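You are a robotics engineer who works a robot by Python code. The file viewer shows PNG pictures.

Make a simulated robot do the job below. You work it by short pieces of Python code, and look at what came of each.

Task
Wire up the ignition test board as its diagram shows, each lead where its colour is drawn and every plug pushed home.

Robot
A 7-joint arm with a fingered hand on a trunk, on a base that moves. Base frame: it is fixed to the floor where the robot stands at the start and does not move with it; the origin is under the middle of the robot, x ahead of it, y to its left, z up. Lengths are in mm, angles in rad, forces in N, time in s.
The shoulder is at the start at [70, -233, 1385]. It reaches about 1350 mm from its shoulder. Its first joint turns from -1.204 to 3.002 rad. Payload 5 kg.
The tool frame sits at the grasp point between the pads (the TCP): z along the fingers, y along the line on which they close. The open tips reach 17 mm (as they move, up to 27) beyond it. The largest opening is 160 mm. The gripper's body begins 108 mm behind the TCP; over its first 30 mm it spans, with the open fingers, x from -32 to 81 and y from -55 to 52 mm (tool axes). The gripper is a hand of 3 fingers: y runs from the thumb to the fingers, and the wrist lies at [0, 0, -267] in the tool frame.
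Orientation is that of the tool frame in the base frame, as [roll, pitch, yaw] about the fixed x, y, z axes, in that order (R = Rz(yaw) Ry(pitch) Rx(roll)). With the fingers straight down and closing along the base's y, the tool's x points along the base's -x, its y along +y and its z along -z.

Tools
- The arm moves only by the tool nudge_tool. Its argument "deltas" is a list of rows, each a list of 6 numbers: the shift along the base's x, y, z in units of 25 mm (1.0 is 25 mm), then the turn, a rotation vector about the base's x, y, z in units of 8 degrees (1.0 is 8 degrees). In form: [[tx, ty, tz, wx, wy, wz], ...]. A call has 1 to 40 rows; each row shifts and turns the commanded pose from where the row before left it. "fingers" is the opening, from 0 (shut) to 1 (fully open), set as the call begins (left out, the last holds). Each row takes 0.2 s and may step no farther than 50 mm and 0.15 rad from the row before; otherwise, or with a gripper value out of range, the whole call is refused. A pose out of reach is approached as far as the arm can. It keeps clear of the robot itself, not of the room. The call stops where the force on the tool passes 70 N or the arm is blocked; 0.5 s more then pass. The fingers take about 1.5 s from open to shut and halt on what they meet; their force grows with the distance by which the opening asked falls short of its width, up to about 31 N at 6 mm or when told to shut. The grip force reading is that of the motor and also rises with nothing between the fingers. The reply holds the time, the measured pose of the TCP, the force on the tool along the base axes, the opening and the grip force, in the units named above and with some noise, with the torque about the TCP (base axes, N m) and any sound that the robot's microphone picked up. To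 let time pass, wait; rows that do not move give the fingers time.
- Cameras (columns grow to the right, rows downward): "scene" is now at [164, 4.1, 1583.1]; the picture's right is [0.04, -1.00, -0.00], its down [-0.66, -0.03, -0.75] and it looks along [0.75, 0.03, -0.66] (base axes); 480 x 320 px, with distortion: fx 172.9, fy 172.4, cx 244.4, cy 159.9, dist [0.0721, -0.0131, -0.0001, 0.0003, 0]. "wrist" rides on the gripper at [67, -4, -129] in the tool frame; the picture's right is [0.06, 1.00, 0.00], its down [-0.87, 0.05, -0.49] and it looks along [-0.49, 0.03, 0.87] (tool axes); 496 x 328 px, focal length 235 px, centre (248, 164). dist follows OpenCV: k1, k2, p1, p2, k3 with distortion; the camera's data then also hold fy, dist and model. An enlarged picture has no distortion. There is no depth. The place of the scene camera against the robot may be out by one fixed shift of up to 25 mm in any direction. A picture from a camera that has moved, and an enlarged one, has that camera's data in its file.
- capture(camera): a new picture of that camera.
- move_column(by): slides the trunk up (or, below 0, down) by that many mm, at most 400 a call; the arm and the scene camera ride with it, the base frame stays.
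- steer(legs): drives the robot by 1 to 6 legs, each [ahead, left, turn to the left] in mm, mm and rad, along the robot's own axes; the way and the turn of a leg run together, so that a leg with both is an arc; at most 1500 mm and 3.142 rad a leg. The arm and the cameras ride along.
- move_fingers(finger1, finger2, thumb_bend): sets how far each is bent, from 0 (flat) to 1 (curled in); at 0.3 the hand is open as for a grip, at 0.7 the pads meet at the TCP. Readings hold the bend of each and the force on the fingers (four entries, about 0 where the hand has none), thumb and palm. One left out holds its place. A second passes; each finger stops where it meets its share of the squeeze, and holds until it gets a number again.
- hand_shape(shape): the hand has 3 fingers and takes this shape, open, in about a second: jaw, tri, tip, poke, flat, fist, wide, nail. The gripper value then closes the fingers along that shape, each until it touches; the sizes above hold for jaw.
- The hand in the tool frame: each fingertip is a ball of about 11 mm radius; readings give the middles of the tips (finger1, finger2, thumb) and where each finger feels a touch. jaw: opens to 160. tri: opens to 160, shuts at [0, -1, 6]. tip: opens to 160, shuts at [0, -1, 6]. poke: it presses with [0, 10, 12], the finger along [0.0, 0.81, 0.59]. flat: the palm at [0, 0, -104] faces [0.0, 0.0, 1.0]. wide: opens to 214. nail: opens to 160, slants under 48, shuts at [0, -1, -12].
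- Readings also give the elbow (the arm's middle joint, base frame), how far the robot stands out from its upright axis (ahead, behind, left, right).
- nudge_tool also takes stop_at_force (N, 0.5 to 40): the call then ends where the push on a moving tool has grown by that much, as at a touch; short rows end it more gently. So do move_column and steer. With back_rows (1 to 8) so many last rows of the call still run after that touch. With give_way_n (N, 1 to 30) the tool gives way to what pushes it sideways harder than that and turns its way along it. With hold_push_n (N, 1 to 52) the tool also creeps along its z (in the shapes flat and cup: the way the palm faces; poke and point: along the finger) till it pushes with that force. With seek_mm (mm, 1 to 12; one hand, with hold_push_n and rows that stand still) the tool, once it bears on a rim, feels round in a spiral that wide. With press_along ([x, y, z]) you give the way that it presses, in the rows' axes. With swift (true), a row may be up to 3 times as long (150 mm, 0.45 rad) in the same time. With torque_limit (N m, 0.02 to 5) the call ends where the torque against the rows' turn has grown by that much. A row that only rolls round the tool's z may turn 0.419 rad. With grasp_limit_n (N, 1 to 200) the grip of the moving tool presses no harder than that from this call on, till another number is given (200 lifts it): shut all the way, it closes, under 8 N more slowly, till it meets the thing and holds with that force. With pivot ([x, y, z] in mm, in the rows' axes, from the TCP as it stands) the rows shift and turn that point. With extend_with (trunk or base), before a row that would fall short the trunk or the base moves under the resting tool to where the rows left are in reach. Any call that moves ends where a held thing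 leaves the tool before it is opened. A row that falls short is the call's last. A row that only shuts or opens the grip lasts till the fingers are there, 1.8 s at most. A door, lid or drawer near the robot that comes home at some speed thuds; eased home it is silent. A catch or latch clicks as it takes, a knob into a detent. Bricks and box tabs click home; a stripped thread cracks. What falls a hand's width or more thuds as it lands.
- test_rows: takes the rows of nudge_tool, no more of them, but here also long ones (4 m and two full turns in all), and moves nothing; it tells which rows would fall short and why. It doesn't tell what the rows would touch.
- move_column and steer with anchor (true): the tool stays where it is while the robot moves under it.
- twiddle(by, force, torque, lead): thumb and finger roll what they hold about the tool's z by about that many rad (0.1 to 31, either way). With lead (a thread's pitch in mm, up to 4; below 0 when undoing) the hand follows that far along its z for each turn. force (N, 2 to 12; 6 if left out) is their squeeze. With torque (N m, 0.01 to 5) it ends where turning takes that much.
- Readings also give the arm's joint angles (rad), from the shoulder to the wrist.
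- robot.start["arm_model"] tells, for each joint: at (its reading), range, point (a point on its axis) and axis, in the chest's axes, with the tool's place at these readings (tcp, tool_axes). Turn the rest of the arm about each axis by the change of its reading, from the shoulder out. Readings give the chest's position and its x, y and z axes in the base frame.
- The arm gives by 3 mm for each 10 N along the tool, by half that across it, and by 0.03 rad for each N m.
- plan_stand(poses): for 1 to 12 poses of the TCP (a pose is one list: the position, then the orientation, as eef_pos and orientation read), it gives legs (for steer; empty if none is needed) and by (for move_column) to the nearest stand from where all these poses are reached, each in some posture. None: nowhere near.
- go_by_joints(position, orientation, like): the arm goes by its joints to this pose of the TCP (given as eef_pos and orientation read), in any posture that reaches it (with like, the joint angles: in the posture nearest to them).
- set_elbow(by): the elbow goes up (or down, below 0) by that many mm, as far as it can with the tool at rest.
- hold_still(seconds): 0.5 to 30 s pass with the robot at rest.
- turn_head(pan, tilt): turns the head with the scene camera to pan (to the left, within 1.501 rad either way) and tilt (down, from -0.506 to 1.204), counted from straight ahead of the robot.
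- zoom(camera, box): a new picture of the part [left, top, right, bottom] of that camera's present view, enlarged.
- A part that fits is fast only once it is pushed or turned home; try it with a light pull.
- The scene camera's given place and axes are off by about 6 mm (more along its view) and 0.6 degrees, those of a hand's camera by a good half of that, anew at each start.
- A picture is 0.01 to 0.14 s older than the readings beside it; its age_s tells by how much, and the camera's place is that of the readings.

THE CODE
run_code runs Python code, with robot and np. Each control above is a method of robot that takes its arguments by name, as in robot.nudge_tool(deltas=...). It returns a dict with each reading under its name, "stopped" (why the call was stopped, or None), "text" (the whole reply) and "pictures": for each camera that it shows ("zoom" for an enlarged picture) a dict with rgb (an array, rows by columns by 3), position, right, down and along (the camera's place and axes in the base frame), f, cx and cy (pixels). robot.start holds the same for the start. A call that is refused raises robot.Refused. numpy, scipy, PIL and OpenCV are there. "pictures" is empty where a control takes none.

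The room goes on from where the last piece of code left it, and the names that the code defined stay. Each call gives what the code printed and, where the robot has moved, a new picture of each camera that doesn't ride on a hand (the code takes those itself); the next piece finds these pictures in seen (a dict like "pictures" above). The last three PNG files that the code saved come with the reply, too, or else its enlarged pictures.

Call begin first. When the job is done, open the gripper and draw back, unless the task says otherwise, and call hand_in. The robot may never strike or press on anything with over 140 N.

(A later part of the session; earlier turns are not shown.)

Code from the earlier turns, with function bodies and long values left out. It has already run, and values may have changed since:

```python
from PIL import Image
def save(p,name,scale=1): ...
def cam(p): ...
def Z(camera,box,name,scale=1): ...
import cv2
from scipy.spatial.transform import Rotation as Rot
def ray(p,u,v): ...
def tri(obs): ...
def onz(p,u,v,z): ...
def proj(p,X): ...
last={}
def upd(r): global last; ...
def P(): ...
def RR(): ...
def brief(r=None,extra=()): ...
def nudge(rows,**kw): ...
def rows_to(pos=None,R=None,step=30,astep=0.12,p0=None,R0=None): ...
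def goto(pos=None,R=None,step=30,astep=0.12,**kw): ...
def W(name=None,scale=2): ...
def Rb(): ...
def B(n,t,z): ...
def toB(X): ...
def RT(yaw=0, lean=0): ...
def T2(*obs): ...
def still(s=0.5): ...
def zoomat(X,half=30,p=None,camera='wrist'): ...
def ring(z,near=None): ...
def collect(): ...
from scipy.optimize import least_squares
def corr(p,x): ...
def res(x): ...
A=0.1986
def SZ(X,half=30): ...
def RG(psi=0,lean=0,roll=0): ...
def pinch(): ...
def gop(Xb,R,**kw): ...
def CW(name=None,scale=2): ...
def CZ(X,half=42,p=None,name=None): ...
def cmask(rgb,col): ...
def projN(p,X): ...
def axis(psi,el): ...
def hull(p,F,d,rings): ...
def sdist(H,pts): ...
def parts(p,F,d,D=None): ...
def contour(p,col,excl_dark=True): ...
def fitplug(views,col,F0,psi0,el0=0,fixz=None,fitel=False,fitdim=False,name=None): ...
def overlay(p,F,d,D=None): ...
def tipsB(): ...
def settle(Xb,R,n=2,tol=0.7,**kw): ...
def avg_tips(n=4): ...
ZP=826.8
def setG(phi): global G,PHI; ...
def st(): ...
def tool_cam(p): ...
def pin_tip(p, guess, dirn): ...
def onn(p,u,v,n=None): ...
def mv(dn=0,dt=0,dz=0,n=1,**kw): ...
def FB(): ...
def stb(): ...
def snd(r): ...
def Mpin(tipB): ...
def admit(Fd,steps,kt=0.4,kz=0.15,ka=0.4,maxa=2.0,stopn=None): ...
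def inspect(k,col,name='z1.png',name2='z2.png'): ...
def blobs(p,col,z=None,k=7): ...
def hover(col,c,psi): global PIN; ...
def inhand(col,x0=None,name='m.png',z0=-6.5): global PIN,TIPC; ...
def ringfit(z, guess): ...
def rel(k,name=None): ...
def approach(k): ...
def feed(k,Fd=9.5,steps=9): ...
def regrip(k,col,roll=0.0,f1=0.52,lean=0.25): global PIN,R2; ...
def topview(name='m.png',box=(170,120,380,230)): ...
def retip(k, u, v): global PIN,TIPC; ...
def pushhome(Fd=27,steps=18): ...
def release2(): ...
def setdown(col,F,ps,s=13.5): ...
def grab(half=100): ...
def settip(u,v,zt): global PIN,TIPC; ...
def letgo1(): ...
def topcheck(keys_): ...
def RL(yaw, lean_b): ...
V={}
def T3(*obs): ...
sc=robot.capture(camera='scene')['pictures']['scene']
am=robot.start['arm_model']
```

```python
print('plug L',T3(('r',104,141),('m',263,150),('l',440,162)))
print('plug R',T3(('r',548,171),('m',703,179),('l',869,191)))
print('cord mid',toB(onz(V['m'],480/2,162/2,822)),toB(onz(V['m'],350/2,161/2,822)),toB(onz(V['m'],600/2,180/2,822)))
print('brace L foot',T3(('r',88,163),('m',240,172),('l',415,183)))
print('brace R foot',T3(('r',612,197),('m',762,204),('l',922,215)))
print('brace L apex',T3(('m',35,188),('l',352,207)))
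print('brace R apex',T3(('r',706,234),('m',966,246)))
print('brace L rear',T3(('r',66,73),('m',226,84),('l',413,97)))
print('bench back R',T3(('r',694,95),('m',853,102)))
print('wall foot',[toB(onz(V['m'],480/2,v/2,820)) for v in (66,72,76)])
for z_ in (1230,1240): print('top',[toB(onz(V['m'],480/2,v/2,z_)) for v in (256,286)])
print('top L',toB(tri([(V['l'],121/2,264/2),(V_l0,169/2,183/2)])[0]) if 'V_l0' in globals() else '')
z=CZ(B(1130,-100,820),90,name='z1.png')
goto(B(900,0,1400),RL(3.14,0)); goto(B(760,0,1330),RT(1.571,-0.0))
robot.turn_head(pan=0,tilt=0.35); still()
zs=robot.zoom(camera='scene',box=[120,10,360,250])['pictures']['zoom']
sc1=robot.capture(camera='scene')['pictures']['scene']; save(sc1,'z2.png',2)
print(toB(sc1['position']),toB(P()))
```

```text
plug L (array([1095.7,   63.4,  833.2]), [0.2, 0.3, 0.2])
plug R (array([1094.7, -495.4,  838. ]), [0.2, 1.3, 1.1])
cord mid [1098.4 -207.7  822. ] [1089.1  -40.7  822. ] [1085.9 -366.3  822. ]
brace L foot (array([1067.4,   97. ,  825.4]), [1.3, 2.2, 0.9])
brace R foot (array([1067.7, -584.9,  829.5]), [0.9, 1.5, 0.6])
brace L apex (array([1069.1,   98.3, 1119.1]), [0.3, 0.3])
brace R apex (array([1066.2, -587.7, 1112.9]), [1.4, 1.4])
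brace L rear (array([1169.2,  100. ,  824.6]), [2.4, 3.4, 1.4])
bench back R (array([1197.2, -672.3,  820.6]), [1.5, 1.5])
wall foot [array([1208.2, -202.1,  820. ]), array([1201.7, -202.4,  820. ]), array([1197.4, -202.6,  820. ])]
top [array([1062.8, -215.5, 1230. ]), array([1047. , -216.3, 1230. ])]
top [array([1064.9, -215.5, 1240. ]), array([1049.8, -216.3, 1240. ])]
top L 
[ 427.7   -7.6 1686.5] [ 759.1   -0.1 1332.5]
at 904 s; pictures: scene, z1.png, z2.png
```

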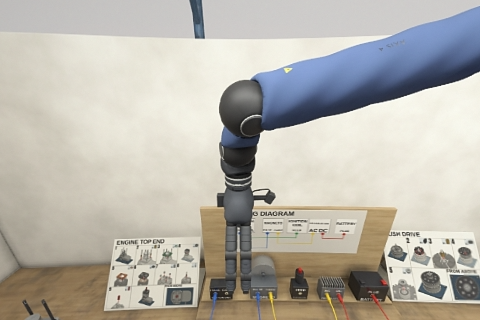

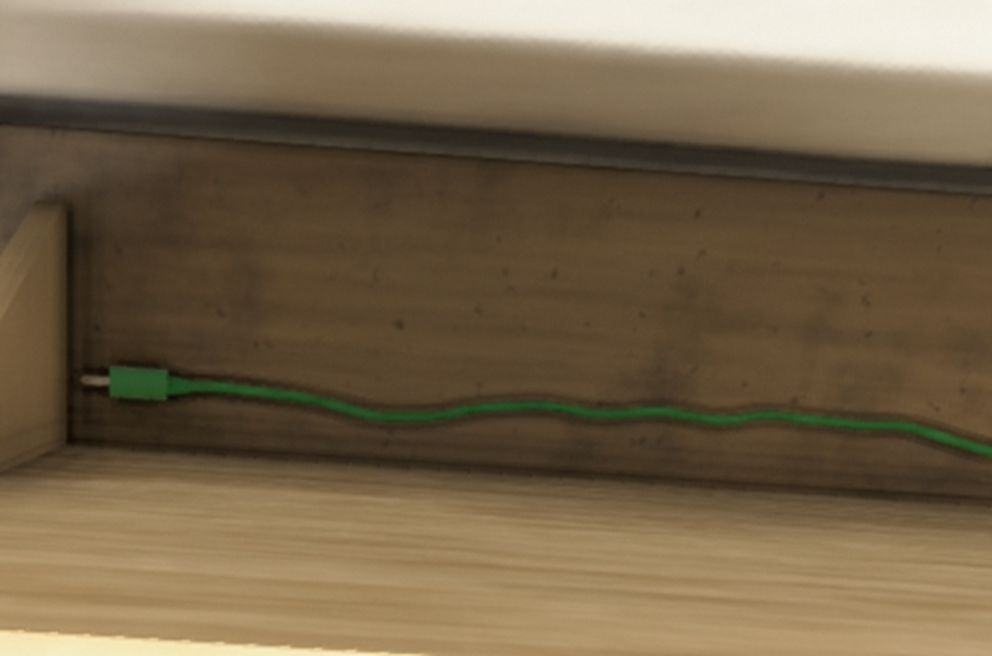

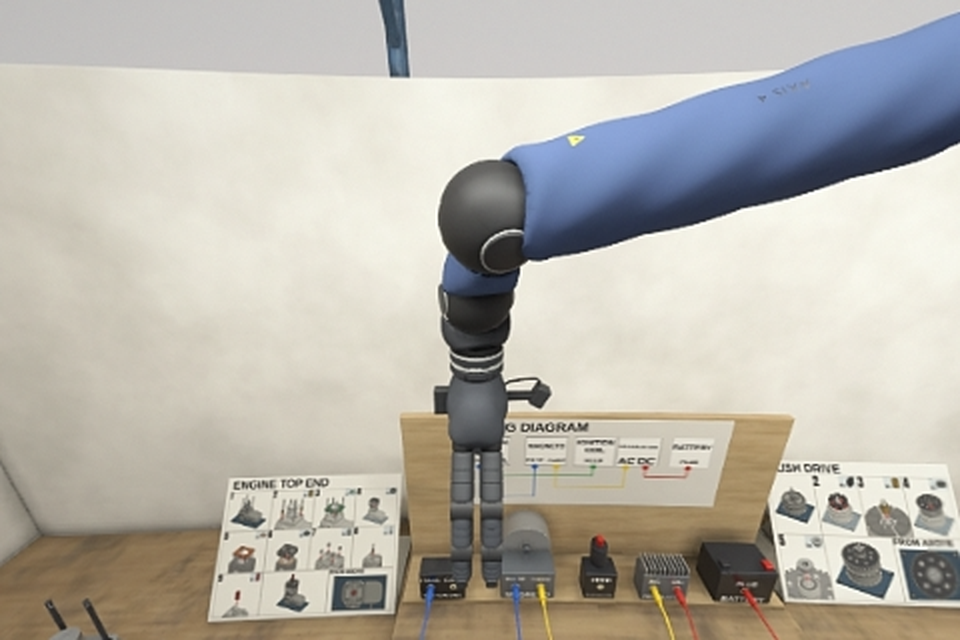

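```python
AT=np.array(am['at']); PT=np.array(am['point'],float); AX=np.array(am['axis'],float); AX/=np.linalg.norm(AX,axis=1)[:,None]; RNG=np.array(am['range'])
TCP0=np.array(am['tcp'],float); TA0=np.array(am['tool_axes'],float).T
def fk(q,cp,cR):
    R=np.eye(3); t=np.zeros(3); pts=[]
    for i in range(7):
        pts.append(R@PT[i]+t)
        Ri=Rot.from_rotvec(AX[i]*(q[i]-AT[i])).as_matrix()
        t=t+R@(PT[i]-Ri@PT[i]); R=R@Ri
    pts.append(R@TCP0+t)
    return np.array(pts)@cR.T+cp, cR@R@TA0
def chest(): return np.array(last['chest position'],float),np.array(last['chest axes'],float).T
pts,Rt=fk(last['joint angles'],*chest()); print(toB(pts),toB(P()),toB(last['elbow']),np.degrees((Rot.from_matrix(Rt)*RR().inv()).magnitude()))
NB,NW,ZT=1067,1207,1237
def edge_clear(a,b):
    # least distance of segment a-b (board frame) from the board, in the n-z plane
    s=np.linspace(0,1,40)[:,None]; X=a+(b-a)*s
    dn=np.maximum(np.maximum(X[:,0]-NB,1052-X[:,0]),0); dz=np.maximum(X[:,2]-ZT,0)
    return np.hypot(dn,dz)
def clear(ptsB):
    sh,el,j5,j6=ptsB[1],ptsB[3],ptsB[4],ptsB[5]
    rf=np.linspace(46,60,40)
    return dict(fore=(edge_clear(j5,el)-rf).min(),wrist=(edge_clear(j6,j5)-43).min(),upper=(edge_clear(el,sh)-70).min(),wall=NW-max(el[0]+72,j5[0]+46,j6[0]+42))
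def ik(XB,R,bn,bt,hd,cz,q0,wel=None):
    cR=Rot.from_euler('z',A+hd).as_matrix(); cp=B(bn,bt,cz)+cR@[8,0,0]
    def f(q):
        p,Rt=fk(q,cp,cR); pb=toB(p); c=clear(pb)
        mar=np.minimum(q-RNG[:,0],RNG[:,1]-q)
        return np.r_[(pb[7]-XB),300*(Rot.from_matrix(Rt)*R.inv()).as_rotvec(),0.05*np.minimum(np.array(list(c.values()))-40,0),3*np.minimum(mar-0.35,0)]
    s=least_squares(f,np.clip(q0,RNG[:,0]+.01,RNG[:,1]-.01),bounds=(RNG[:,0],RNG[:,1])); p,_=fk(s.x,cp,cR); pb=toB(p)
    return s.x,pb,clear(pb),np.linalg.norm(s.fun[:6])
XB=np.array([1118,-480,822.]); Rw=RL(np.pi,-0.03)
q0=np.array([1.9,0.6,-1.7,1.5,-0.3,0.0,-2.0])
for hd in (0,0.5,0.8,1.1):
  for bt in (-200,-350,-500):
    for cz in (1400,):
        q,pb,c,e=ik(XB,Rw,335,bt,hd,cz,q0)
        print(hd,bt,cz,'err',round(e,1),np.round(q,2).tolist(),{k_:round(v) for k_,v in c.items()},'sh',pb[1],'el',pb[3],'j5',pb[4])
```

```text
[[ 318.5 -150.6 1446.6]
 [ 317.8 -238.5 1446.3]
 [ 434.7 -305.8 1547.3]
 [ 723.5 -428.7 1787. ]
 [ 705.9  -16.4 1682.1]
 [ 753.7   -0.6 1602.4]
 [ 753.7   -0.5 1547.4]
 [ 754.     0.  1335.7]] [ 759.1   -0.1 1332.5] [ 725.9 -427.7 1789. ] 0.31988062114233506
0 -200 1400 err 0.1 [1.6, 0.65, -2.13, 1.59, -1.05, 0.05, -2.21] {'fore': -49, 'wrist': 16, 'upper': 169, 'wall': 35} sh [ 407.2 -432.6 1400.9] el [ 874.8 -746.  1398. ] j5 [1125.5 -477.4 1182.8]
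0 -350 1400 err 0.2 [1.61, 0.43, -2.13, 1.57, -1.04, 0.06, -2.0] {'fore': -42, 'wrist': 14, 'upper': 134, 'wall': 37} sh [ 407.2 -582.6 1400.9] el [ 931.2 -788.2 1401.4] j5 [1123.6 -477.5 1182.9]
0 -500 1400 err 0.2 [1.58, 0.21, -2.09, 1.47, -1.07, 0.09, -1.87] {'fore': -40, 'wrist': 11, 'upper': 105, 'wall': 39} sh [ 407.2 -732.6 1400.9] el [ 963.8 -815.6 1388.5] j5 [1120.8 -477.4 1182.8]
0.5 -200 1400 err 0.2 [1.94, 1.28, -2.57, 1.83, -0.95, -0.03, -2.16] {'fore': -34, 'wrist': 16, 'upper': 169, 'wall': 30} sh [ 509.9 -369.5 1400.9] el [ 922.2 -750.9 1437.7] j5 [1131.2 -481.3 1182.8]
0.5 -350 1400 err 0.2 [1.87, 1.0, -2.55, 1.86, -0.84, -0.0, -1.87] {'fore': -13, 'wrist': 16, 'upper': 166, 'wall': 32} sh [ 509.9 -519.5 1400.9] el [1008.7 -771.2 1469.2] j5 [1129.1 -480.  1182.8]
0.5 -500 1400 err 0.2 [1.72, 0.8, -2.32, 1.79, -0.93, 0.0, -1.7] {'fore': -6, 'wrist': 16, 'upper': 131, 'wall': 32} sh [ 509.9 -669.5 1400.9] el [1053.1 -812.1 1438.4] j5 [1128.7 -480.  1182.8]
0.8 -200 1400 err 0.2 [-1.01, 2.38, -0.73, 1.93, 0.29, 0.08, -1.73] {'fore': 1, 'wrist': 11, 'upper': 249, 'wall': 39} sh [ 552.2 -310.3 1401. ] el [1082.5 -347.2 1585.8] j5 [1121.3 -478.8 1182.7]
0.8 -350 1400 err 0.2 [1.73, 1.56, -2.25, 1.94, -1.1, -0.15, -2.01] {'fore': -27, 'wrist': 16, 'upper': 93, 'wall': 19} sh [ 552.1 -460.3 1400.9] el [ 980.9 -824.5 1383.4] j5 [1141.7 -485.9 1181.4]
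0.8 -500 1400 err 0.1 [1.81, 1.24, -2.41, 1.92, -0.97, -0.09, -1.73] {'fore': 4, 'wrist': 16, 'upper': 117, 'wall': 24} sh [ 552.2 -610.3 1400.9] el [1071.9 -825.  1424.9] j5 [1137.1 -481.3 1182.2]
1.1 -200 1400 err 0.2 [-0.76, 2.09, -1.17, 1.93, 0.38, 0.07, -1.81] {'fore': 5, 'wrist': 12, 'upper': 233, 'wall': 28} sh [ 575.  -241.2 1401. ] el [1106.7 -308.8 1573. ] j5 [1122.2 -478.3 1182.7]
1.1 -350 1400 err 0.2 [-0.8, 2.2, -0.89, 2.02, 0.2, 0.02, -1.65] {'fore': 9, 'wrist': 16, 'upper': 251, 'wall': 33} sh [ 575.  -391.2 1401. ] el [1102.  -392.4 1598.8] j5 [1127.4 -479.9 1182.8]
1.1 -500 1400 err 0.1 [-0.49, 1.97, -0.55, 2.02, -0.47, -0.02, -1.64] {'fore': 11, 'wrist': 16, 'upper': 227, 'wall': 30} sh [ 575.  -541.2 1401. ] el [1098.5 -671.4 1561.8] j5 [1130.7 -480.1 1182.7]
at 904 s; pictures: none, as the robot has not moved
```

```python
def RS(delta=0,tilt=0,side=0):
    # camera toward the wall; delta>0 turns tool +y toward the wall; tilt>0: tips toward the board
    return Rot.from_rotvec(Rb().apply([0,tilt,0]))*Rot.from_rotvec(Rb().apply([side,0,0]))*RT(np.pi+delta,0)
print(toB(RS(0.5,0).apply([1,0,0]))*100,toB(RS(0.5,0).apply([0,1,0]))*100,toB(RS(0,0.2).apply([0,0,1]))*100)
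tgts=[([1096,-470,838],RS(0,0.19)),([1120,-470,838],RS(0,0.0)),([1121,-495,821],RS(0.5,0.0))]
q0=np.array([1.8,1.2,-2.3,1.9,-0.97,-0.1,-1.7])
for hd in (0.6,0.8,1.0):
  for bt in (-520,-600,-680):
    for cz in (1330,1420):
        o=[]
        for X,R in tgts:
            q,pb,c,e=ik(np.array(X,float),R,335,bt,hd,cz,q0); o.append([round(e)]+[round(v) for v in c.values()])
        print(hd,bt,cz,o,np.round(q,2).tolist(),'el',pb[3])
```

```text
[87.8 47.9  0. ] [ 47.9 -87.8   0. ] [-19.9  -0.  -98. ]
0.6 -520 1330 [[0, 6, 32, 107, 19], [0, -9, 10, 94, 41], [0, -13, 11, 102, 39]] [1.88, 0.96, -2.37, 1.92, -1.0, -0.01, -2.16] el [1054.4 -847.6 1411.1]
0.6 -520 1420 [[0, 17, 36, 157, 14], [0, 1, 10, 132, 34], [0, -3, 11, 135, 33]] [1.7, 0.93, -2.33, 1.83, -0.91, -0.08, -2.2] el [1066.5 -826.6 1442.8]
0.6 -600 1330 [[0, 8, 32, 83, 19], [0, -7, 10, 65, 41], [0, -10, 11, 76, 40]] [1.76, 0.86, -2.21, 1.84, -1.07, -0.0, -2.1] el [1074.2 -865.8 1386. ]
0.6 -600 1420 [[0, 17, 34, 142, 17], [0, 1, 10, 105, 34], [0, -1, 11, 121, 35]] [1.64, 0.81, -2.24, 1.76, -0.95, -0.06, -2.13] el [1081.8 -839.3 1428.8]
0.6 -680 1330 [[0, 7, 31, 58, 19], [0, -7, 10, 39, 41], [0, -9, 11, 47, 40]] [1.66, 0.75, -2.05, 1.74, -1.15, -0.0, -2.06] el [1085.9 -882.5 1355.1]
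0.6 -680 1420 [[0, 14, 32, 123, 19], [0, 0, 10, 84, 35], [0, -2, 11, 99, 36]] [1.58, 0.7, -2.13, 1.66, -1.02, -0.04, -2.09] el [1088.  -855.7 1405.4]
0.8 -520 1330 [[0, 11, 36, 93, 13], [0, -5, 10, 75, 35], [0, -10, 11, 77, 33]] [2.0, 1.26, -2.47, 1.99, -1.08, -0.07, -2.19] el [1061.4 -863.8 1385.4]
0.8 -520 1420 [[0, 24, 36, 139, 7], [0, 6, 10, 127, 29], [0, 3, 11, 129, 28]] [1.76, 1.22, -2.4, 1.9, -0.93, -0.13, -2.23] el [1077.  -833.  1436.5]
0.8 -600 1330 [[0, 16, 35, 89, 16], [0, 0, 10, 71, 38], [0, -2, 11, 77, 36]] [1.88, 1.12, -2.35, 1.94, -1.06, -0.04, -2.09] el [1090.1 -865.5 1388.9]
0.8 -600 1420 [[0, 25, 36, 143, 11], [0, 9, 10, 119, 31], [0, 7, 11, 120, 29]] [1.67, 1.09, -2.28, 1.85, -0.96, -0.11, -2.13] el [1099.4 -841.9 1427.2]
0.8 -680 1330 [[0, 17, 32, 80, 19], [0, 2, 10, 48, 26], [0, 1, 11, 56, 28]] [1.74, 1.01, -2.16, 1.86, -1.12, -0.03, -2.03] el [1107.  -878.4 1366.2]
0.8 -680 1420 [[0, 24, 36, 138, 15], [0, 9, 10, 60, 27], [0, 8, 11, 74, 28]] [1.48, 1.0, -1.99, 1.76, -1.09, -0.13, -2.11] el [1107.5 -871.8 1378.8]
1.0 -520 1330 [[0, 17, 32, 178, 19], [0, -1, 10, 139, 38], [0, -2, 11, 182, 39]] [-0.45, 1.99, -0.35, 2.07, -0.68, -0.01, -2.12] el [1073.3 -758.4 1513. ]
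1.0 -520 1420 [[0, 21, 36, 102, 0], [0, 6, 10, 99, 23], [0, -1, 11, 94, 21]] [1.66, 1.56, -2.23, 1.95, -1.03, -0.2, -2.3] el [1063.2 -854.9 1401.5]
1.0 -600 1330 [[0, 16, 36, 50, 8], [0, 2, 10, 44, 32], [0, -4, 11, 38, 29]] [2.03, 1.45, -2.43, 2.0, -1.18, -0.12, -2.14] el [1087.2 -885.8 1346. ]
1.0 -600 1420 [[0, 30, 36, 119, 4], [0, 13, 10, 111, 27], [0, 10, 11, 108, 24]] [1.71, 1.39, -2.31, 1.92, -1.0, -0.17, -2.17] el [1101.  -850.7 1414.5]
1.0 -680 1330 [[0, 23, 36, 66, 13], [0, 8, 10, 39, 16], [0, 6, 11, 44, 20]] [1.82, 1.3, -2.23, 1.94, -1.16, -0.08, -2.05] el [1114.7 -884.1 1353.8]
1.0 -680 1420 [[0, 31, 36, 121, 8], [0, 13, 10, 46, 21], [0, 12, 11, 60, 22]] [1.29, 1.29, -1.77, 1.84, -1.14, -0.19, -2.13] el [1113.1 -880.  1362.7]
at 904 s; pictures: none, as the robot has not moved
```

```python
goto(B(760,0,1400),RT(3.0,0)); 
def baseB():
    x,y,h=last['robot x, y, heading']; return np.r_[toB([x,y,0])[:2],h-A]
def drive(n,t,hd=None,**kw):
    b=baseB(); d=Rot.from_euler('z',-b[2]).apply([n-b[0],t-b[1],0]); legs=[[float(d[0]),float(d[1]),0]]
    if hd is not None: legs.append([0,0,float(hd-b[2])])
    r=upd(robot.steer(legs=legs,**kw)); print(np.round(baseB(),2).tolist(),r['stopped']); return r
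upd(robot.move_column(by=70))
drive(250,-620,0.9); drive(325,-620)
brief(extra=['joint angles','chest position','stands out']); print(toB(P()))
robot.turn_head(pan=-0.8,tilt=0.7)
W('w1.png');
```

```text
[240.4, -630.63, 0.89] None
[331.12, -618.79, 0.9] None
t 917.8 pos [678.9, -83.2, 1468.9] ori [-3.131, 0.004, 0.956] F [0.7, 0.1, 0.1] w 159.2 g 0.0 stop None joint angles=[2.423, 0.407, -1.794, 2.197, -1.18, 0.696, -1.159] chest position=[456.3, -540.1, 1513.7] stands out=[605.0, 280.0, 280.0, 512.0]
[ 649.1 -215.5 1468.9]
at 919 s; pictures: scene, w1.png
```

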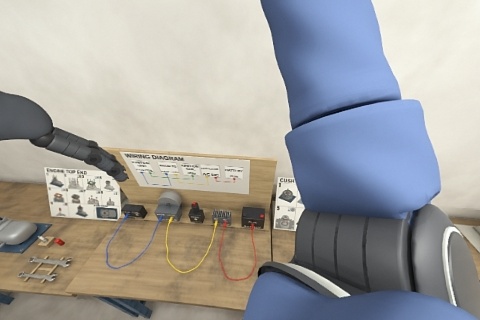

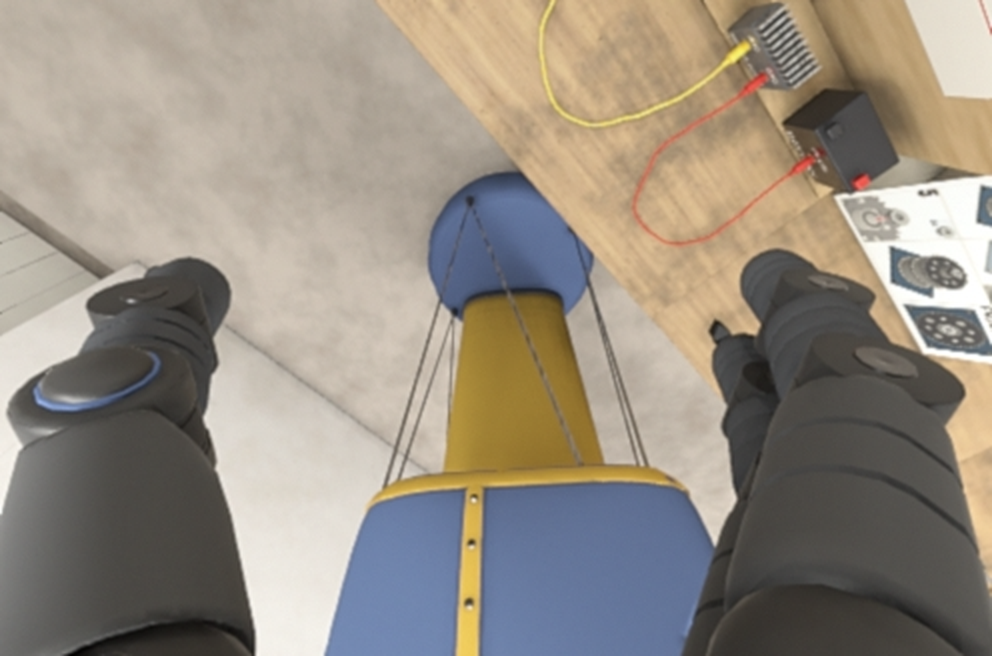

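```python
def arm(show=True):
    p,Rt=fk(last['joint angles'],*chest()); p[4:]+=P()-p[7]; pb=toB(p); pb[3]=toB(last['elbow']); c=clear(pb)
    if show: print('tcp',toB(P()),'j6',pb[5],'j5',pb[4],'el',pb[3],{k_:round(v) for k_,v in c.items()},last['joint angles'],'F',FB(),last['stopped'] or '')
    return pb,c
goto(B(850,-350,1420),RS(0,0),step=25); arm()
goto(B(1000,-450,1380),RS(-1.57,0),step=20); arm()
goto(B(1080,-450,1360),RS(-1.57,0),step=15); still(); arm()
mv(50,n=25,stop_at_force=3); arm(); still(); print(tipsB(),last.get('touch'),FB())
mv(1.5); still(); print(tipsB(),last.get('touch'),FB())
if last.get('touch') and last['touch'][2]: print('wall',toB(P()+RR().apply(last['touch'][2])))
mv(-40,n=3); arm()
```

```text
tcp [ 845.5 -352.8 1424.2] j6 [ 844.5 -353.4 1690.9] j5 [ 805.3 -390.9 1768. ] el [1002.1 -752.7 1855.9] {'fore': 538, 'wrist': 456, 'upper': 451, 'wall': 133} [2.557, 0.789, -2.124, 2.328, -1.269, 0.607, -0.81] F [0.7 0.4 0. ] 
tcp [1001.7 -447.4 1376.4] j6 [1001.7 -448.3 1643.1] j5 [ 961.9 -462.1 1727.4] el [1036.9 -876.6 1756.2] {'fore': 453, 'wrist': 366, 'upper': 400, 'wall': 98} [2.606, 1.068, -2.33, 2.227, -1.463, 0.461, 0.328] F [-0.8  0.4  0.4] 
tcp [1079.9 -451.1 1359.3] j6 [1078.8 -449.7 1626. ] j5 [1041.  -454.7 1712.2] el [1038.2 -876.9 1746.7] {'fore': 429, 'wrist': 346, 'upper': 394, 'wall': 86} [2.597, 1.073, -2.428, 2.073, -1.463, 0.412, 0.145] F [ 0.3 -0.5  0.1] 
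tcp [1108.  -451.8 1359.2] j6 [1106.6 -450.4 1625.9] j5 [1069.1 -453.  1712.3] el [1038.4 -872.5 1749.9] {'fore': 429, 'wrist': 348, 'upper': 396, 'wall': 58} [2.587, 1.07, -2.445, 2.009, -1.466, 0.405, 0.08] F [-1.8 -0.  -0.2] stopped in row 16: the force on the tool changed by as much as was asked; the commanded pose now lies on the row's line, as far along as the tool got
[[1017.3 -466.7 1353.5]
 [1017.7 -438.1 1353.4]
 [1198.3 -451.7 1353.2]] [None, None, [0.2, -102.5, 4.8]] [-3.1  0.5 -0.3]
[[1017.3 -467.3 1353.7]
 [1017.5 -438.7 1353.6]
 [1199.  -451.4 1353.6]] [None, None, [-0.6, -101.1, 5.9]] [-5.5  1.1 -0.4]
wall [1208.6 -450.9 1353.5]
tcp [1070.8 -452.3 1359. ] j6 [1068.8 -451.2 1625.7] j5 [1031.  -457.1 1711.9] el [1036.8 -880.5 1752. ] {'fore': 429, 'wrist': 346, 'upper': 398, 'wall': 96} [2.602, 1.075, -2.426, 2.096, -1.459, 0.41, 0.168] F [0. 0. 0.]
at 934 s; pictures: scene
```

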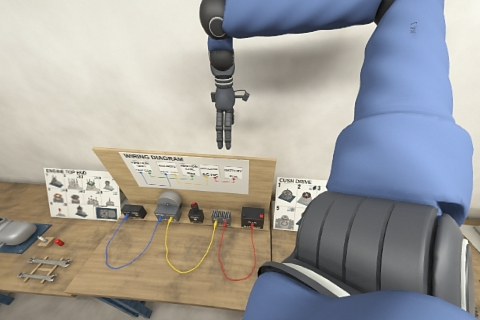

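```python
NW=1209
still(); zs=SZ(P()+RR().apply([0,0,-170]),85)
pc=robot.capture(camera='scene')['pictures']['scene']; u,v=proj(pc,P()+RR().apply([0,0,-140]))
za=robot.zoom(camera='scene',box=[float(u-45),float(v-30),float(u+45),float(v+30)])['pictures']['zoom']
def grid(z,xs,zs_):
    im=cv2.resize((255*(z['rgb']/255.)**0.6).astype(np.uint8),None,fx=2,fy=2,interpolation=cv2.INTER_CUBIC)
    for x in xs:
        for zz in zs_:
            uv=proj(z,P()+RR().apply([x,0,zz]))*2; cv2.drawMarker(im,(int(uv[0]),int(uv[1])),(255,0,0) if x else (0,160,0),cv2.MARKER_CROSS,7,1)
    return im
Image.fromarray(grid(za,range(-60,101,20),range(-220,-59,20))).save('z1.png')
u,v=proj(pc,P()+RR().apply([0,0,-330]))
zb=robot.zoom(camera='scene',box=[float(u-50),float(max(v-60,0)),float(u+130),float(max(v-60,0)+120)])['pictures']['zoom']
Image.fromarray(grid(zb,range(-60,61,20),range(-400,-199,40))).save('z2.png'); print(toB(pc['position']))
```

```text
[ 478.9 -572.2 1715. ]
at 935 s; pictures: scene, z1.png, z2.png
```

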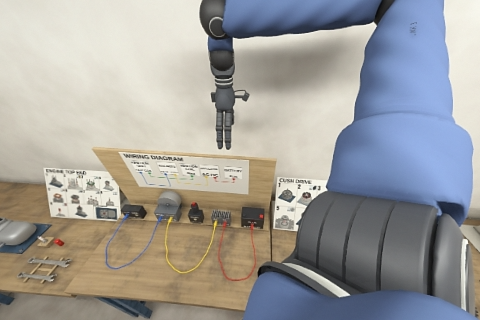

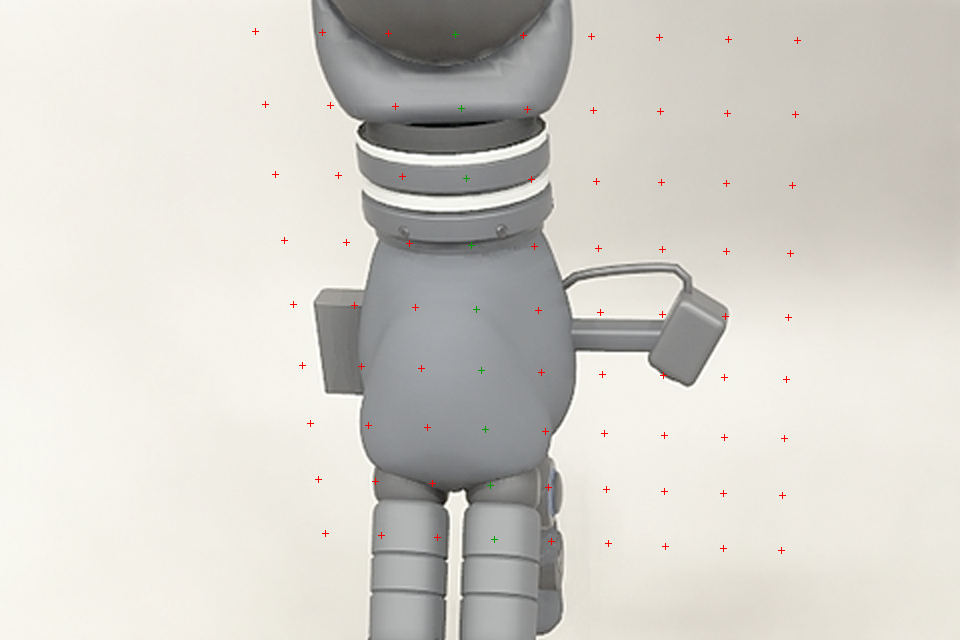

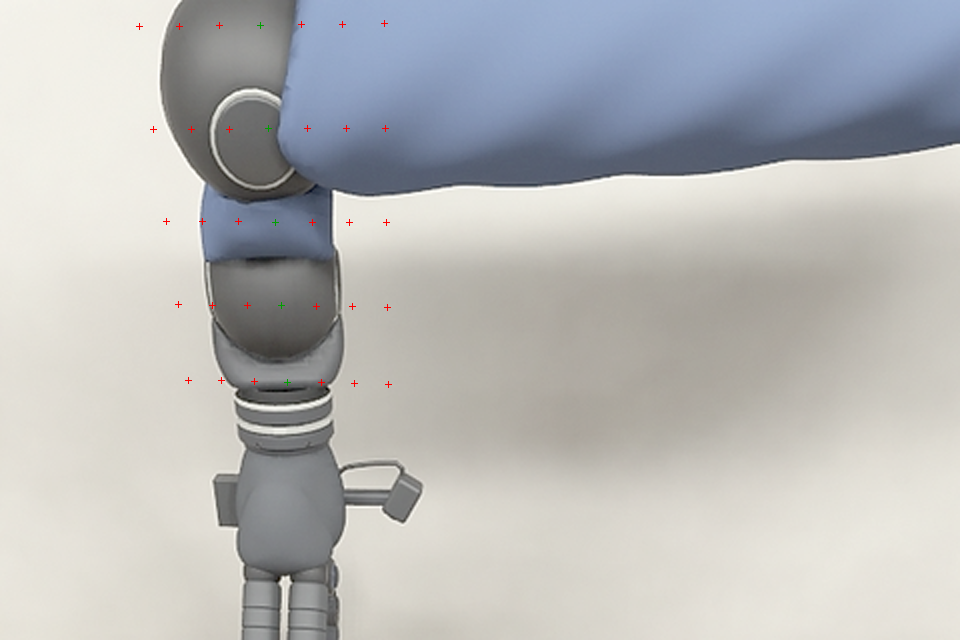

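```python
upd(robot.move_fingers(finger1=0.12,finger2=0.6,thumb_bend=0.12)); still(1.0)
goto(B(1075,-442,1340),RS(0,0.05),step=15); arm()
def ext(show=True):
    pts=dict(cam=[[82,y,-140] for y in(-14,6)]+[[70,y,-116] for y in(-14,6)],box=[[-49,y,z] for y in(-10,10) for z in(-113,-145)])
    c=max(toB(P()+RR().apply(p))[0] for p in pts['cam']); b=min(toB(P()+RR().apply(p))[0] for p in pts['box'])
    if show: print('  cam n',round(c,1),'box n',round(b,1),'f2',tipsB()[1],'rpy err',np.round((RR()*Rgoal.inv()).as_rotvec(),3).tolist())
    return c,b
Rgoal=RS(0,0.19)
goto(B(1090,-442,1290),Rgoal,step=10); still(); arm(); ext(); print(last['fingertips'])
goto(B(1094,-442,1200),Rgoal,step=8,stop_at_force=4); still(); arm(); ext()
mv(14,n=14,stop_at_force=2.5); arm(); still(); ext(); print(FB(),last.get('touch'))
```

```text
tcp [1073.8 -440.6 1336.5] j6 [1087.3 -439.6 1602.9] j5 [1051.1 -445.5 1689.7] el [1038.7 -867.  1759.8] {'fore': 407, 'wrist': 323, 'upper': 401, 'wall': 80} [2.59, 1.044, -2.494, 2.059, -1.377, 0.449, -1.421] F [ 0.2 -0.2  0.1] 
tcp [1090.4 -441.9 1292.9] j6 [1141.1 -444.1 1554.8] j5 [1110.6 -447.3 1643.9] el [1053.5 -859.7 1729.2] {'fore': 363, 'wrist': 283, 'upper': 381, 'wall': 26} [2.503, 1.072, -2.522, 1.958, -1.326, 0.52, -1.511] F [-0.5  0.  -0. ] 
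  cam n 1198.0 box n 1064.1 f2 [1073.8 -472.9 1289.9] rpy err [0.003, 0.005, -0.005]
[[15.6, 111.6, -5.5], [-15.6, 31.1, 6.0], [0.3, -109.3, -5.0]]
tcp [1093.4 -440.8 1197.5] j6 [1142.5 -441.7 1459.6] j5 [1124.9 -443.9 1552.2] el [1080.9 -853.4 1662.3] {'fore': 274, 'wrist': 192, 'upper': 331, 'wall': 24} [2.279, 1.131, -2.412, 1.955, -1.288, 0.374, -1.52] F [ 0.1  0.1 -0.3] 
  cam n 1199.9 box n 1066.1 f2 [1077.8 -471.2 1194.7] rpy err [0.002, -0.004, 0.003]
tcp [1098.4 -441.9 1198.6] j6 [1146.8 -443.3 1460.9] j5 [1128.8 -445.3 1553.4] el [1080.9 -853.4 1662.3] {'fore': 276, 'wrist': 195, 'upper': 331, 'wall': 20} [2.279, 1.131, -2.41, 1.944, -1.292, 0.375, -1.531] F [0.5 0.2 0.4] stopped in row 7: the force on the tool changed by as much as was asked; the commanded pose now lies on the row's line, as far along as the tool got
  cam n 1204.8 box n 1071.0 f2 [1082.7 -472.3 1195.8] rpy err [0.002, -0.004, 0.003]
[ 0.1 -0.1  0. ] None
at 950 s; pictures: scene
```

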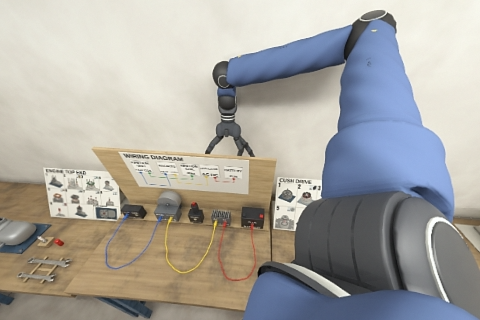

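```python
for i in range(8):
    mv(1.2); still(); c,b=ext(False); print(round(c,1),FB(),toB(last['wrist_torque'])*100)
    if FB()[0]<-2: break
CAMN=c
mv(-4.5); still(); ext(); print(FB())
```

```text
1205.5 [-2.7  0.2 -1.3] [ -3.2 -20.8   3. ]
  cam n 1203.2 box n 1069.4 f2 [1081.1 -471.4 1196.2] rpy err [0.001, -0.004, 0.003]
[-0.4 -0.1 -0.3]
at 952 s; pictures: scene
```

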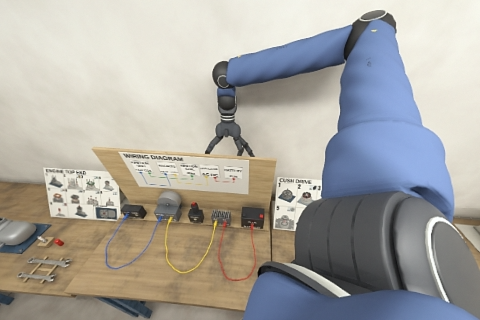

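```python
def slot(t,z,R,camn=1202.0,step=8,stop=4,show=True):
    global Rgoal; Rgoal=R
    off=max(toB(R.apply(p))[0] for p in [[82,-14,-140],[82,6,-140]])
    r=goto(B(camn-off,t,z),R,step=step,astep=0.04,stop_at_force=stop); still()
    if show: arm(); ext()
    return r
slot(-442,1160,RS(0,0.05),1201); slot(-442,1130,RS(0,0.05),1201.5); r=slot(-442,1085,RS(0,0.05),1201.5,step=3)
if not r['stopped'] and np.linalg.norm(FB())<1.5:
    for i in range(14):
        mv(-1.5); still(); c,b=ext(False); pb,cl=arm(False); print(round(b,1),FB(),toB(last['wrist_torque'])*100,round(tipsB()[1][0],1),last.get('touch'))
        if FB()[0]>1.8: break
    mv(3)
```

```text
tcp [1110.5 -444.5 1160.4] j6 [1123.9 -446.3 1426.8] j5 [1111.9 -448.4 1520.2] el [1085.7 -853.4 1639.8] {'fore': 241, 'wrist': 155, 'upper': 314, 'wall': 43} [2.197, 1.155, -2.367, 1.995, -1.274, 0.178, -1.484] F [0.1 0.3 0.2] 
  cam n 1199.7 box n 1067.4 f2 [1095.3 -474.9 1155.4] rpy err [0.005, 0.003, -0.002]
tcp [1114.5 -439.8 1130.1] j6 [1128.3 -439.3 1396.5] j5 [1119.8 -440.2 1490.3] el [1092.2 -845.  1617.9] {'fore': 213, 'wrist': 128, 'upper': 296, 'wall': 39} [2.096, 1.154, -2.309, 1.969, -1.264, 0.141, -1.494] F [0.1 0.1 0.2] 
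  cam n 1204.1 box n 1071.8 f2 [1099.3 -470.3 1125.5] rpy err [-0.007, 0.004, -0.0]
tcp [1110.9 -443.2 1085.8] j6 [1122.7 -445.4 1352.2] j5 [1120.  -446.6 1446.4] el [1094.8 -846.9 1593.5] {'fore': 170, 'wrist': 85, 'upper': 276, 'wall': 42} [1.991, 1.173, -2.264, 1.965, -1.225, 0.073, -1.504] F [-0.2  0.3 -0. ] 
  cam n 1199.3 box n 1067.1 f2 [1095.7 -473.6 1080.8] rpy err [0.005, -0.003, -0.001]
1066.5 [-0.1 -0.1  0.4] [-0.4 -2.   0. ] 1095.1 None
1065.2 [-0.1 -0.2 -0. ] [ 1.2 -4.3 -1. ] 1093.7 None
1062.7 [-0.6 -0.4  0. ] [ 2.  -0.4  1. ] 1091.3 None
1061.1 [0.3 0.2 0.4] [ 2.2  0.6 -4. ] 1089.7 None
1060.6 [ 0.2 -0.1 -0.1] [-1.4 -1.8  0. ] 1089.2 None
1058.4 [-0.3 -0.1 -0.2] [-0.6 -8.   1. ] 1087.0 None
1056.2 [-0.3 -0.   0.2] [-1.8 -3.7  1. ] 1084.8 None
1055.5 [-0.2 -0.2  0. ] [ 2.7 -1.6 -1. ] 1084.1 None
1053.6 [-0.1 -0.2  0.1] [-1.   0.2  1. ] 1082.2 None
1053.1 [-0.2 -0.2  0.2] [-2.3  3.5  1. ] 1081.7 None
1050.0 [-0.2 -0.  -0.1] [-1.6 -2.7 -1. ] 1078.6 None
1049.5 [ 0.4 -0.   0.2] [-2.9  5.7 -3. ] 1077.8 None
1048.6 [ 2.5 -0.6  0. ] [ 2.  30.2  5. ] 1075.9 [None, [-26.4, 49.2, -12.4], None]
at 975 s; pictures: scene
```

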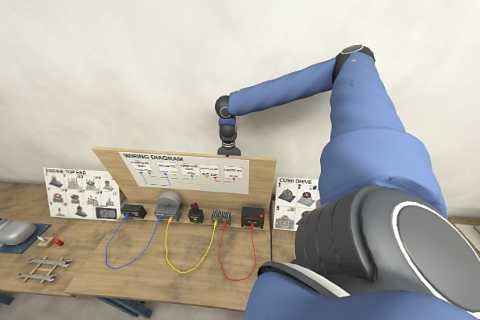

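```python
Rr=RS(0,0.13)
for z_ in (1080,1040,1000,960,930):
    r=slot(-442,z_,Rr,1198.5,step=8)
    pb,c=arm(False)
    if r['stopped'] or min(c.values())<12 or np.linalg.norm(FB())>2: break
def bright(z,g=0.6): return (255*(z['rgb']/255.)**g).astype(np.uint8)
p=CW(); Image.fromarray(bright(p)).resize((992,656),Image.LANCZOS).save('w1.png')
z=CZ(B(1095,-495,ZP),70,p); Image.fromarray(bright(z)).resize((992,656),Image.LANCZOS).save('z1.png')
```

```text
tcp [1099.3 -443.1 1080.5] j6 [1133.1 -443.  1345.1] j5 [1130.3 -443.7 1439.3] el [1098.4 -840.7 1585.1] {'fore': 166, 'wrist': 84, 'upper': 269, 'wall': 33} [1.965, 1.166, -2.248, 1.934, -1.225, 0.157, -1.525] F [0.2 0.3 0.1] 
  cam n 1198.6 box n 1065.2 f2 [1083.8 -473.5 1077. ] rpy err [-0.004, -0.002, 0.001]
tcp [1099.2 -443.2 1037. ] j6 [1133.5 -445.5 1301.5] j5 [1135.  -446.7 1395.7] el [1102.4 -841.5 1555.2] {'fore': 127, 'wrist': 50, 'upper': 243, 'wall': 28} [1.861, 1.171, -2.203, 1.911, -1.183, 0.112, -1.545] F [ 0.1 -0.4 -0.1] 
  cam n 1199.0 box n 1065.6 f2 [1083.6 -473.5 1033.3] rpy err [0.005, 0.004, -0.001]
tcp [1098.4 -440.2 1001.8] j6 [1132.  -441.2 1266.4] j5 [1136.5 -441.7 1360.5] el [1103.8 -826.9 1538. ] {'fore': 96, 'wrist': 28, 'upper': 228, 'wall': 26} [1.773, 1.157, -2.166, 1.883, -1.154, 0.077, -1.555] F [ 0.2 -0.1 -0. ] 
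  cam n 1197.9 box n 1064.5 f2 [1083.  -470.6  998.2] rpy err [0.001, 0.0, 0.002]
tcp [1098.6 -442.3  959.3] j6 [1132.  -443.4 1223.9] j5 [1139.4 -443.8 1317.9] el [1107.6 -818.  1523.5] {'fore': 63, 'wrist': 22, 'upper': 215, 'wall': 24} [1.7, 1.14, -2.171, 1.847, -1.091, 0.047, -1.574] F [-0.3  0.1  0. ] 
  cam n 1198.1 box n 1064.7 f2 [1083.2 -472.8  955.7] rpy err [0.001, 0.0, 0.002]
tcp [1098.6 -442.3  929.8] j6 [1132.2 -442.9 1194.4] j5 [1141.1 -443.  1288.2] el [1110.5 -810.3 1509.7] {'fore': 44, 'wrist': 22, 'upper': 202, 'wall': 22} [1.651, 1.126, -2.173, 1.82, -1.051, 0.031, -1.587] F [-0.   0.4  0. ] 
  cam n 1198.1 box n 1064.7 f2 [1083.2 -472.8  926.2] rpy err [0.001, 0.0, 0.002]
at 987 s; pictures: scene, w1.png, z1.png
```

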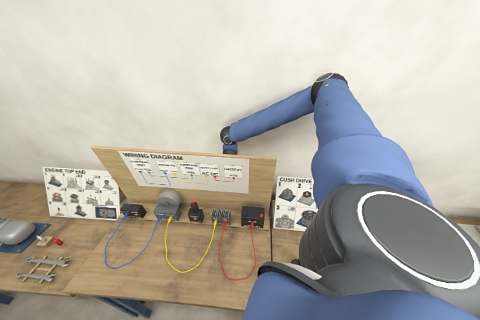

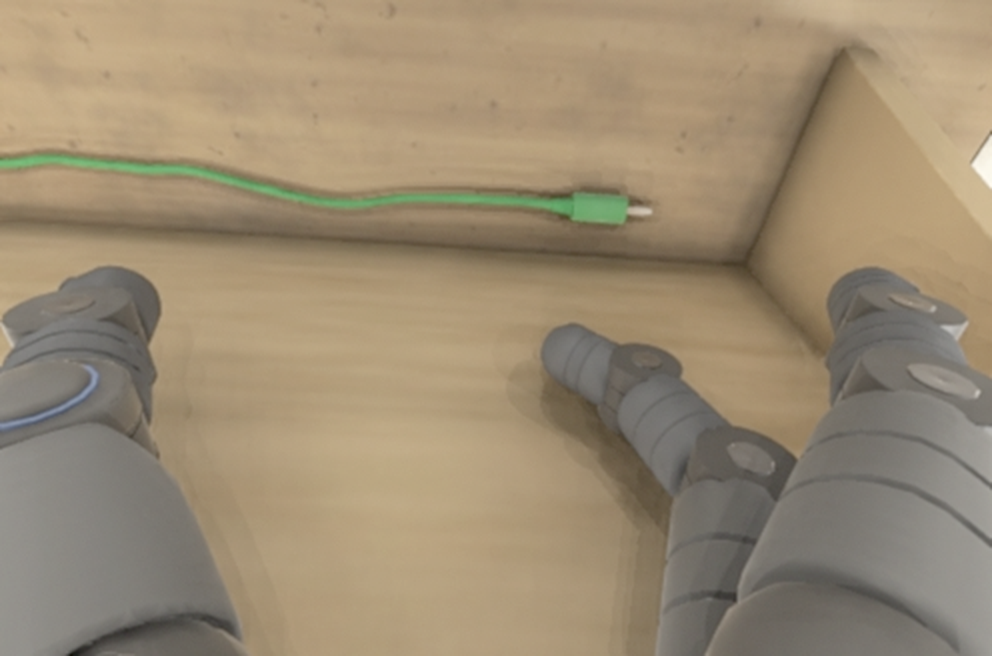

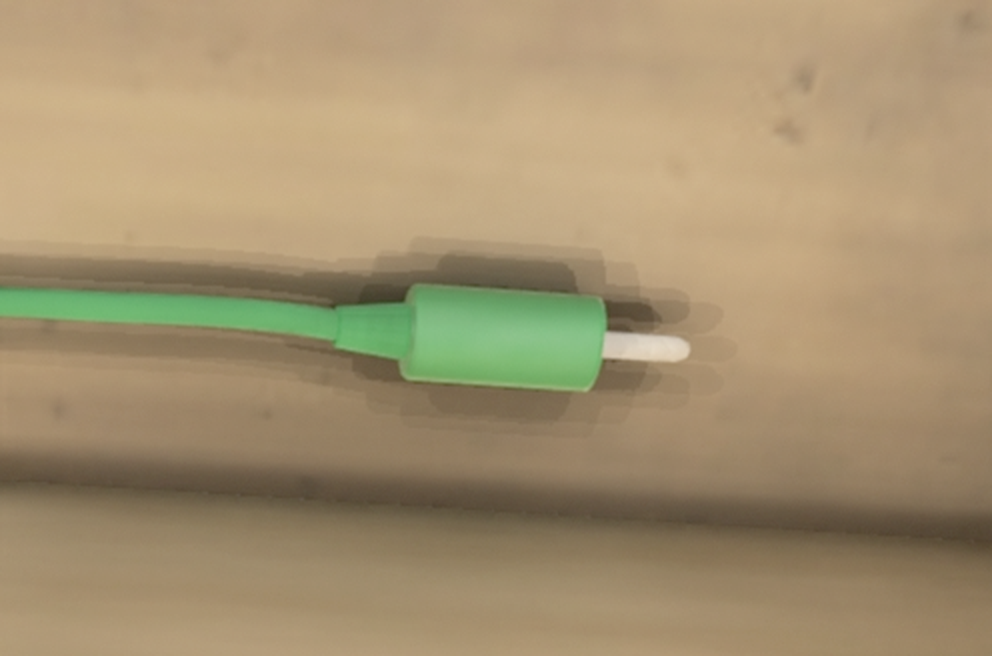

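```python
_cm=cmask
def cmask(rgb,col):
    if col!='g': return _cm(rgb,col)
    h=cv2.cvtColor(rgb,cv2.COLOR_RGB2HSV).astype(int); m=((h[...,0]>=42)&(h[...,0]<=90)&(h[...,1]>70)&(h[...,2]>30)).astype(np.uint8)
    m=cv2.morphologyEx(m,cv2.MORPH_OPEN,np.ones((3,3),np.uint8)); return cv2.morphologyEx(m,cv2.MORPH_CLOSE,np.ones((5,5),np.uint8))
c=blobs(z,'g',k=25)[0][0]; print(c)
Fg,psg=fitplug([z],'g',c+[0,-13,0],-1.57,fixz=ZP)
print('board foot',toB(onz(z,250,255,820)),'brace foot',toB(onz(p,748/2,263/2,820)),toB(onz(p,845/2,50/2,820)))
tt=Fg[1]+28+31
for z_ in (900,875,858):
    r=slot(tt,z_,Rr,1196.5,step=5)
    pb,c=arm(False)
    if r['stopped'] or min(c.values())<12 or np.linalg.norm(FB())>2: break
def gshot(name='z1.png',half=90,X=None):
    z=CZ(B(*(Fg-13*toB(axis(psg,0)) if X is None else X)),half); Image.fromarray(bright(z,0.8)).resize((992,656),Image.LANCZOS).save(name); return z
z=gshot(); print(tipsB())
```

```text
[1093.7 -494.2  826.8]
front [1093.5 -508.9  826.8] psi -90.4 el 0.0 rms 0.17 [299] 
board foot [1063.1 -503.   820. ] brace foot [1064.7 -587.   820. ] [1167.6 -588.8  820. ]
tcp [1097.4 -449.3  900.3] j6 [1131.4 -449.6 1164.8] j5 [1141.9 -449.7 1258.5] el [1110.9 -804.3 1496.2] {'fore': 32, 'wrist': 21, 'upper': 190, 'wall': 21} [1.6, 1.119, -2.175, 1.792, -1.009, 0.016, -1.599] F [-0.1  0.   0.3] 
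  cam n 1197.3 box n 1063.7 f2 [1081.7 -479.5  896.7] rpy err [-0.001, 0.002, -0.008]
tcp [1097.7 -450.4  876.1] j6 [1130.  -451.3 1140.8] j5 [1141.6 -451.6 1234.4] el [1109.8 -799.8 1485. ] {'fore': 27, 'wrist': 20, 'upper': 180, 'wall': 21} [1.56, 1.105, -2.176, 1.772, -0.972, -0.003, -1.616] F [ 0.2  0.4 -0.1] 
  cam n 1196.5 box n 1063.2 f2 [1082.2 -480.8  872.4] rpy err [0.002, -0.005, 0.0]
tcp [1097.2 -448.8  857. ] j6 [1130.5 -448.9 1121.6] j5 [1144.  -449.1 1214.9] el [1109.9 -793.5 1468.6] {'fore': 26, 'wrist': 21, 'upper': 164, 'wall': 19} [1.471, 1.096, -2.107, 1.733, -0.97, -0.019, -1.641] F [-0.1 -0.3 -0.2] 
  cam n 1196.3 box n 1062.9 f2 [1081.7 -479.2  853.4] rpy err [0.0, -0.003, -0.001]
[[1113.3 -560.4  860.5]
 [1081.7 -479.2  853.4]
 [1098.2 -339.5  861.9]]
at 994 s; pictures: scene, z1.png
```

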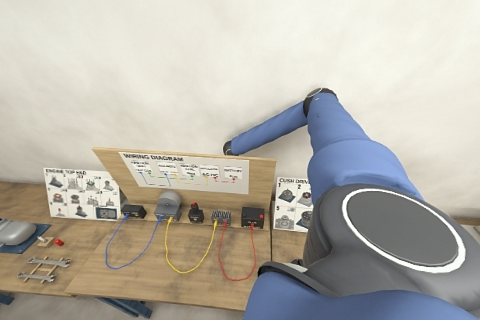

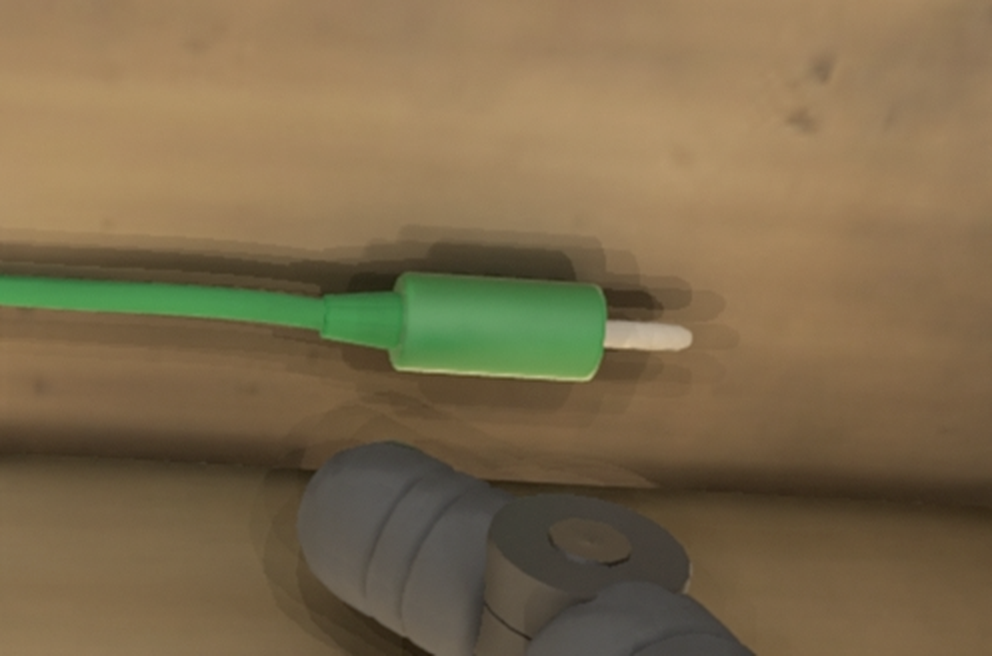

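```python
slot(tt,848,Rr,1193.3,step=3)
r=slot(tt,839,Rr,1193.3,step=2,stop=3); print(tipsB()[1],last.get('touch'))
a=gshot()
if np.linalg.norm(FB())<3:
    slot(tt,839,Rr,1200,step=2); slot(tt,839,RS(0,0.06),1201,step=2); print(last.get('touch'))
b=gshot()
Image.fromarray(np.hstack([bright(a,.8),bright(b,.8)])).resize((1488,492),Image.LANCZOS).save('z1.png')
```

```text
tcp [1094.1 -450.2  848.1] j6 [1127.1 -450.6 1112.8] j5 [1141.2 -451.  1206. ] el [1108.4 -793.  1463.6] {'fore': 21, 'wrist': 17, 'upper': 160, 'wall': 22} [1.456, 1.091, -2.107, 1.728, -0.956, -0.026, -1.641] F [-0.4 -0.4  0. ] 
  cam n 1193.2 box n 1059.8 f2 [1078.6 -480.6  844.5] rpy err [0.0, -0.003, -0.001]
tcp [1092.7 -450.   840.6] j6 [1128.3 -450.  1104.9] j5 [1142.3 -450.2 1198.1] el [1108.3 -788.  1458.6] {'fore': 21, 'wrist': 18, 'upper': 155, 'wall': 21} [1.442, 1.082, -2.107, 1.712, -0.946, -0.016, -1.648] F [0.3 0.3 0. ] 
  cam n 1193.0 box n 1059.6 f2 [1077.2 -480.5  837.2] rpy err [-0.005, 0.006, 0.001]
[1077.2 -480.5  837.2] None
tcp [1101.3 -448.9  838.4] j6 [1135.2 -448.8 1102.9] j5 [1148.5 -448.9 1196.3] el [1109.8 -788.7 1461.8] {'fore': 26, 'wrist': 25, 'upper': 158, 'wall': 15} [1.44, 1.08, -2.107, 1.696, -0.944, -0.014, -1.658] F [-0.3  0.4  1.2] 
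  cam n 1200.7 box n 1067.3 f2 [1085.9 -478.9  833.2] rpy err [-0.003, -0.001, 0.002]
tcp [1112. -451.  838.] j6 [1127.1 -453.6 1104.3] j5 [1141.6 -455.2 1197.4] el [1110.4 -797.5 1459.9] {'fore': 21, 'wrist': 17, 'upper': 156, 'wall': 21} [1.442, 1.093, -2.108, 1.724, -0.93, -0.098, -1.648] F [0.1 0.1 1.1] 
  cam n 1202.5 box n 1070.1 f2 [1096.6 -481.8  831.5] rpy err [0.008, 0.004, 0.001]
[None, [-9.6, 29.9, 18.3], None]
at 1001 s; pictures: scene, z1.png
```

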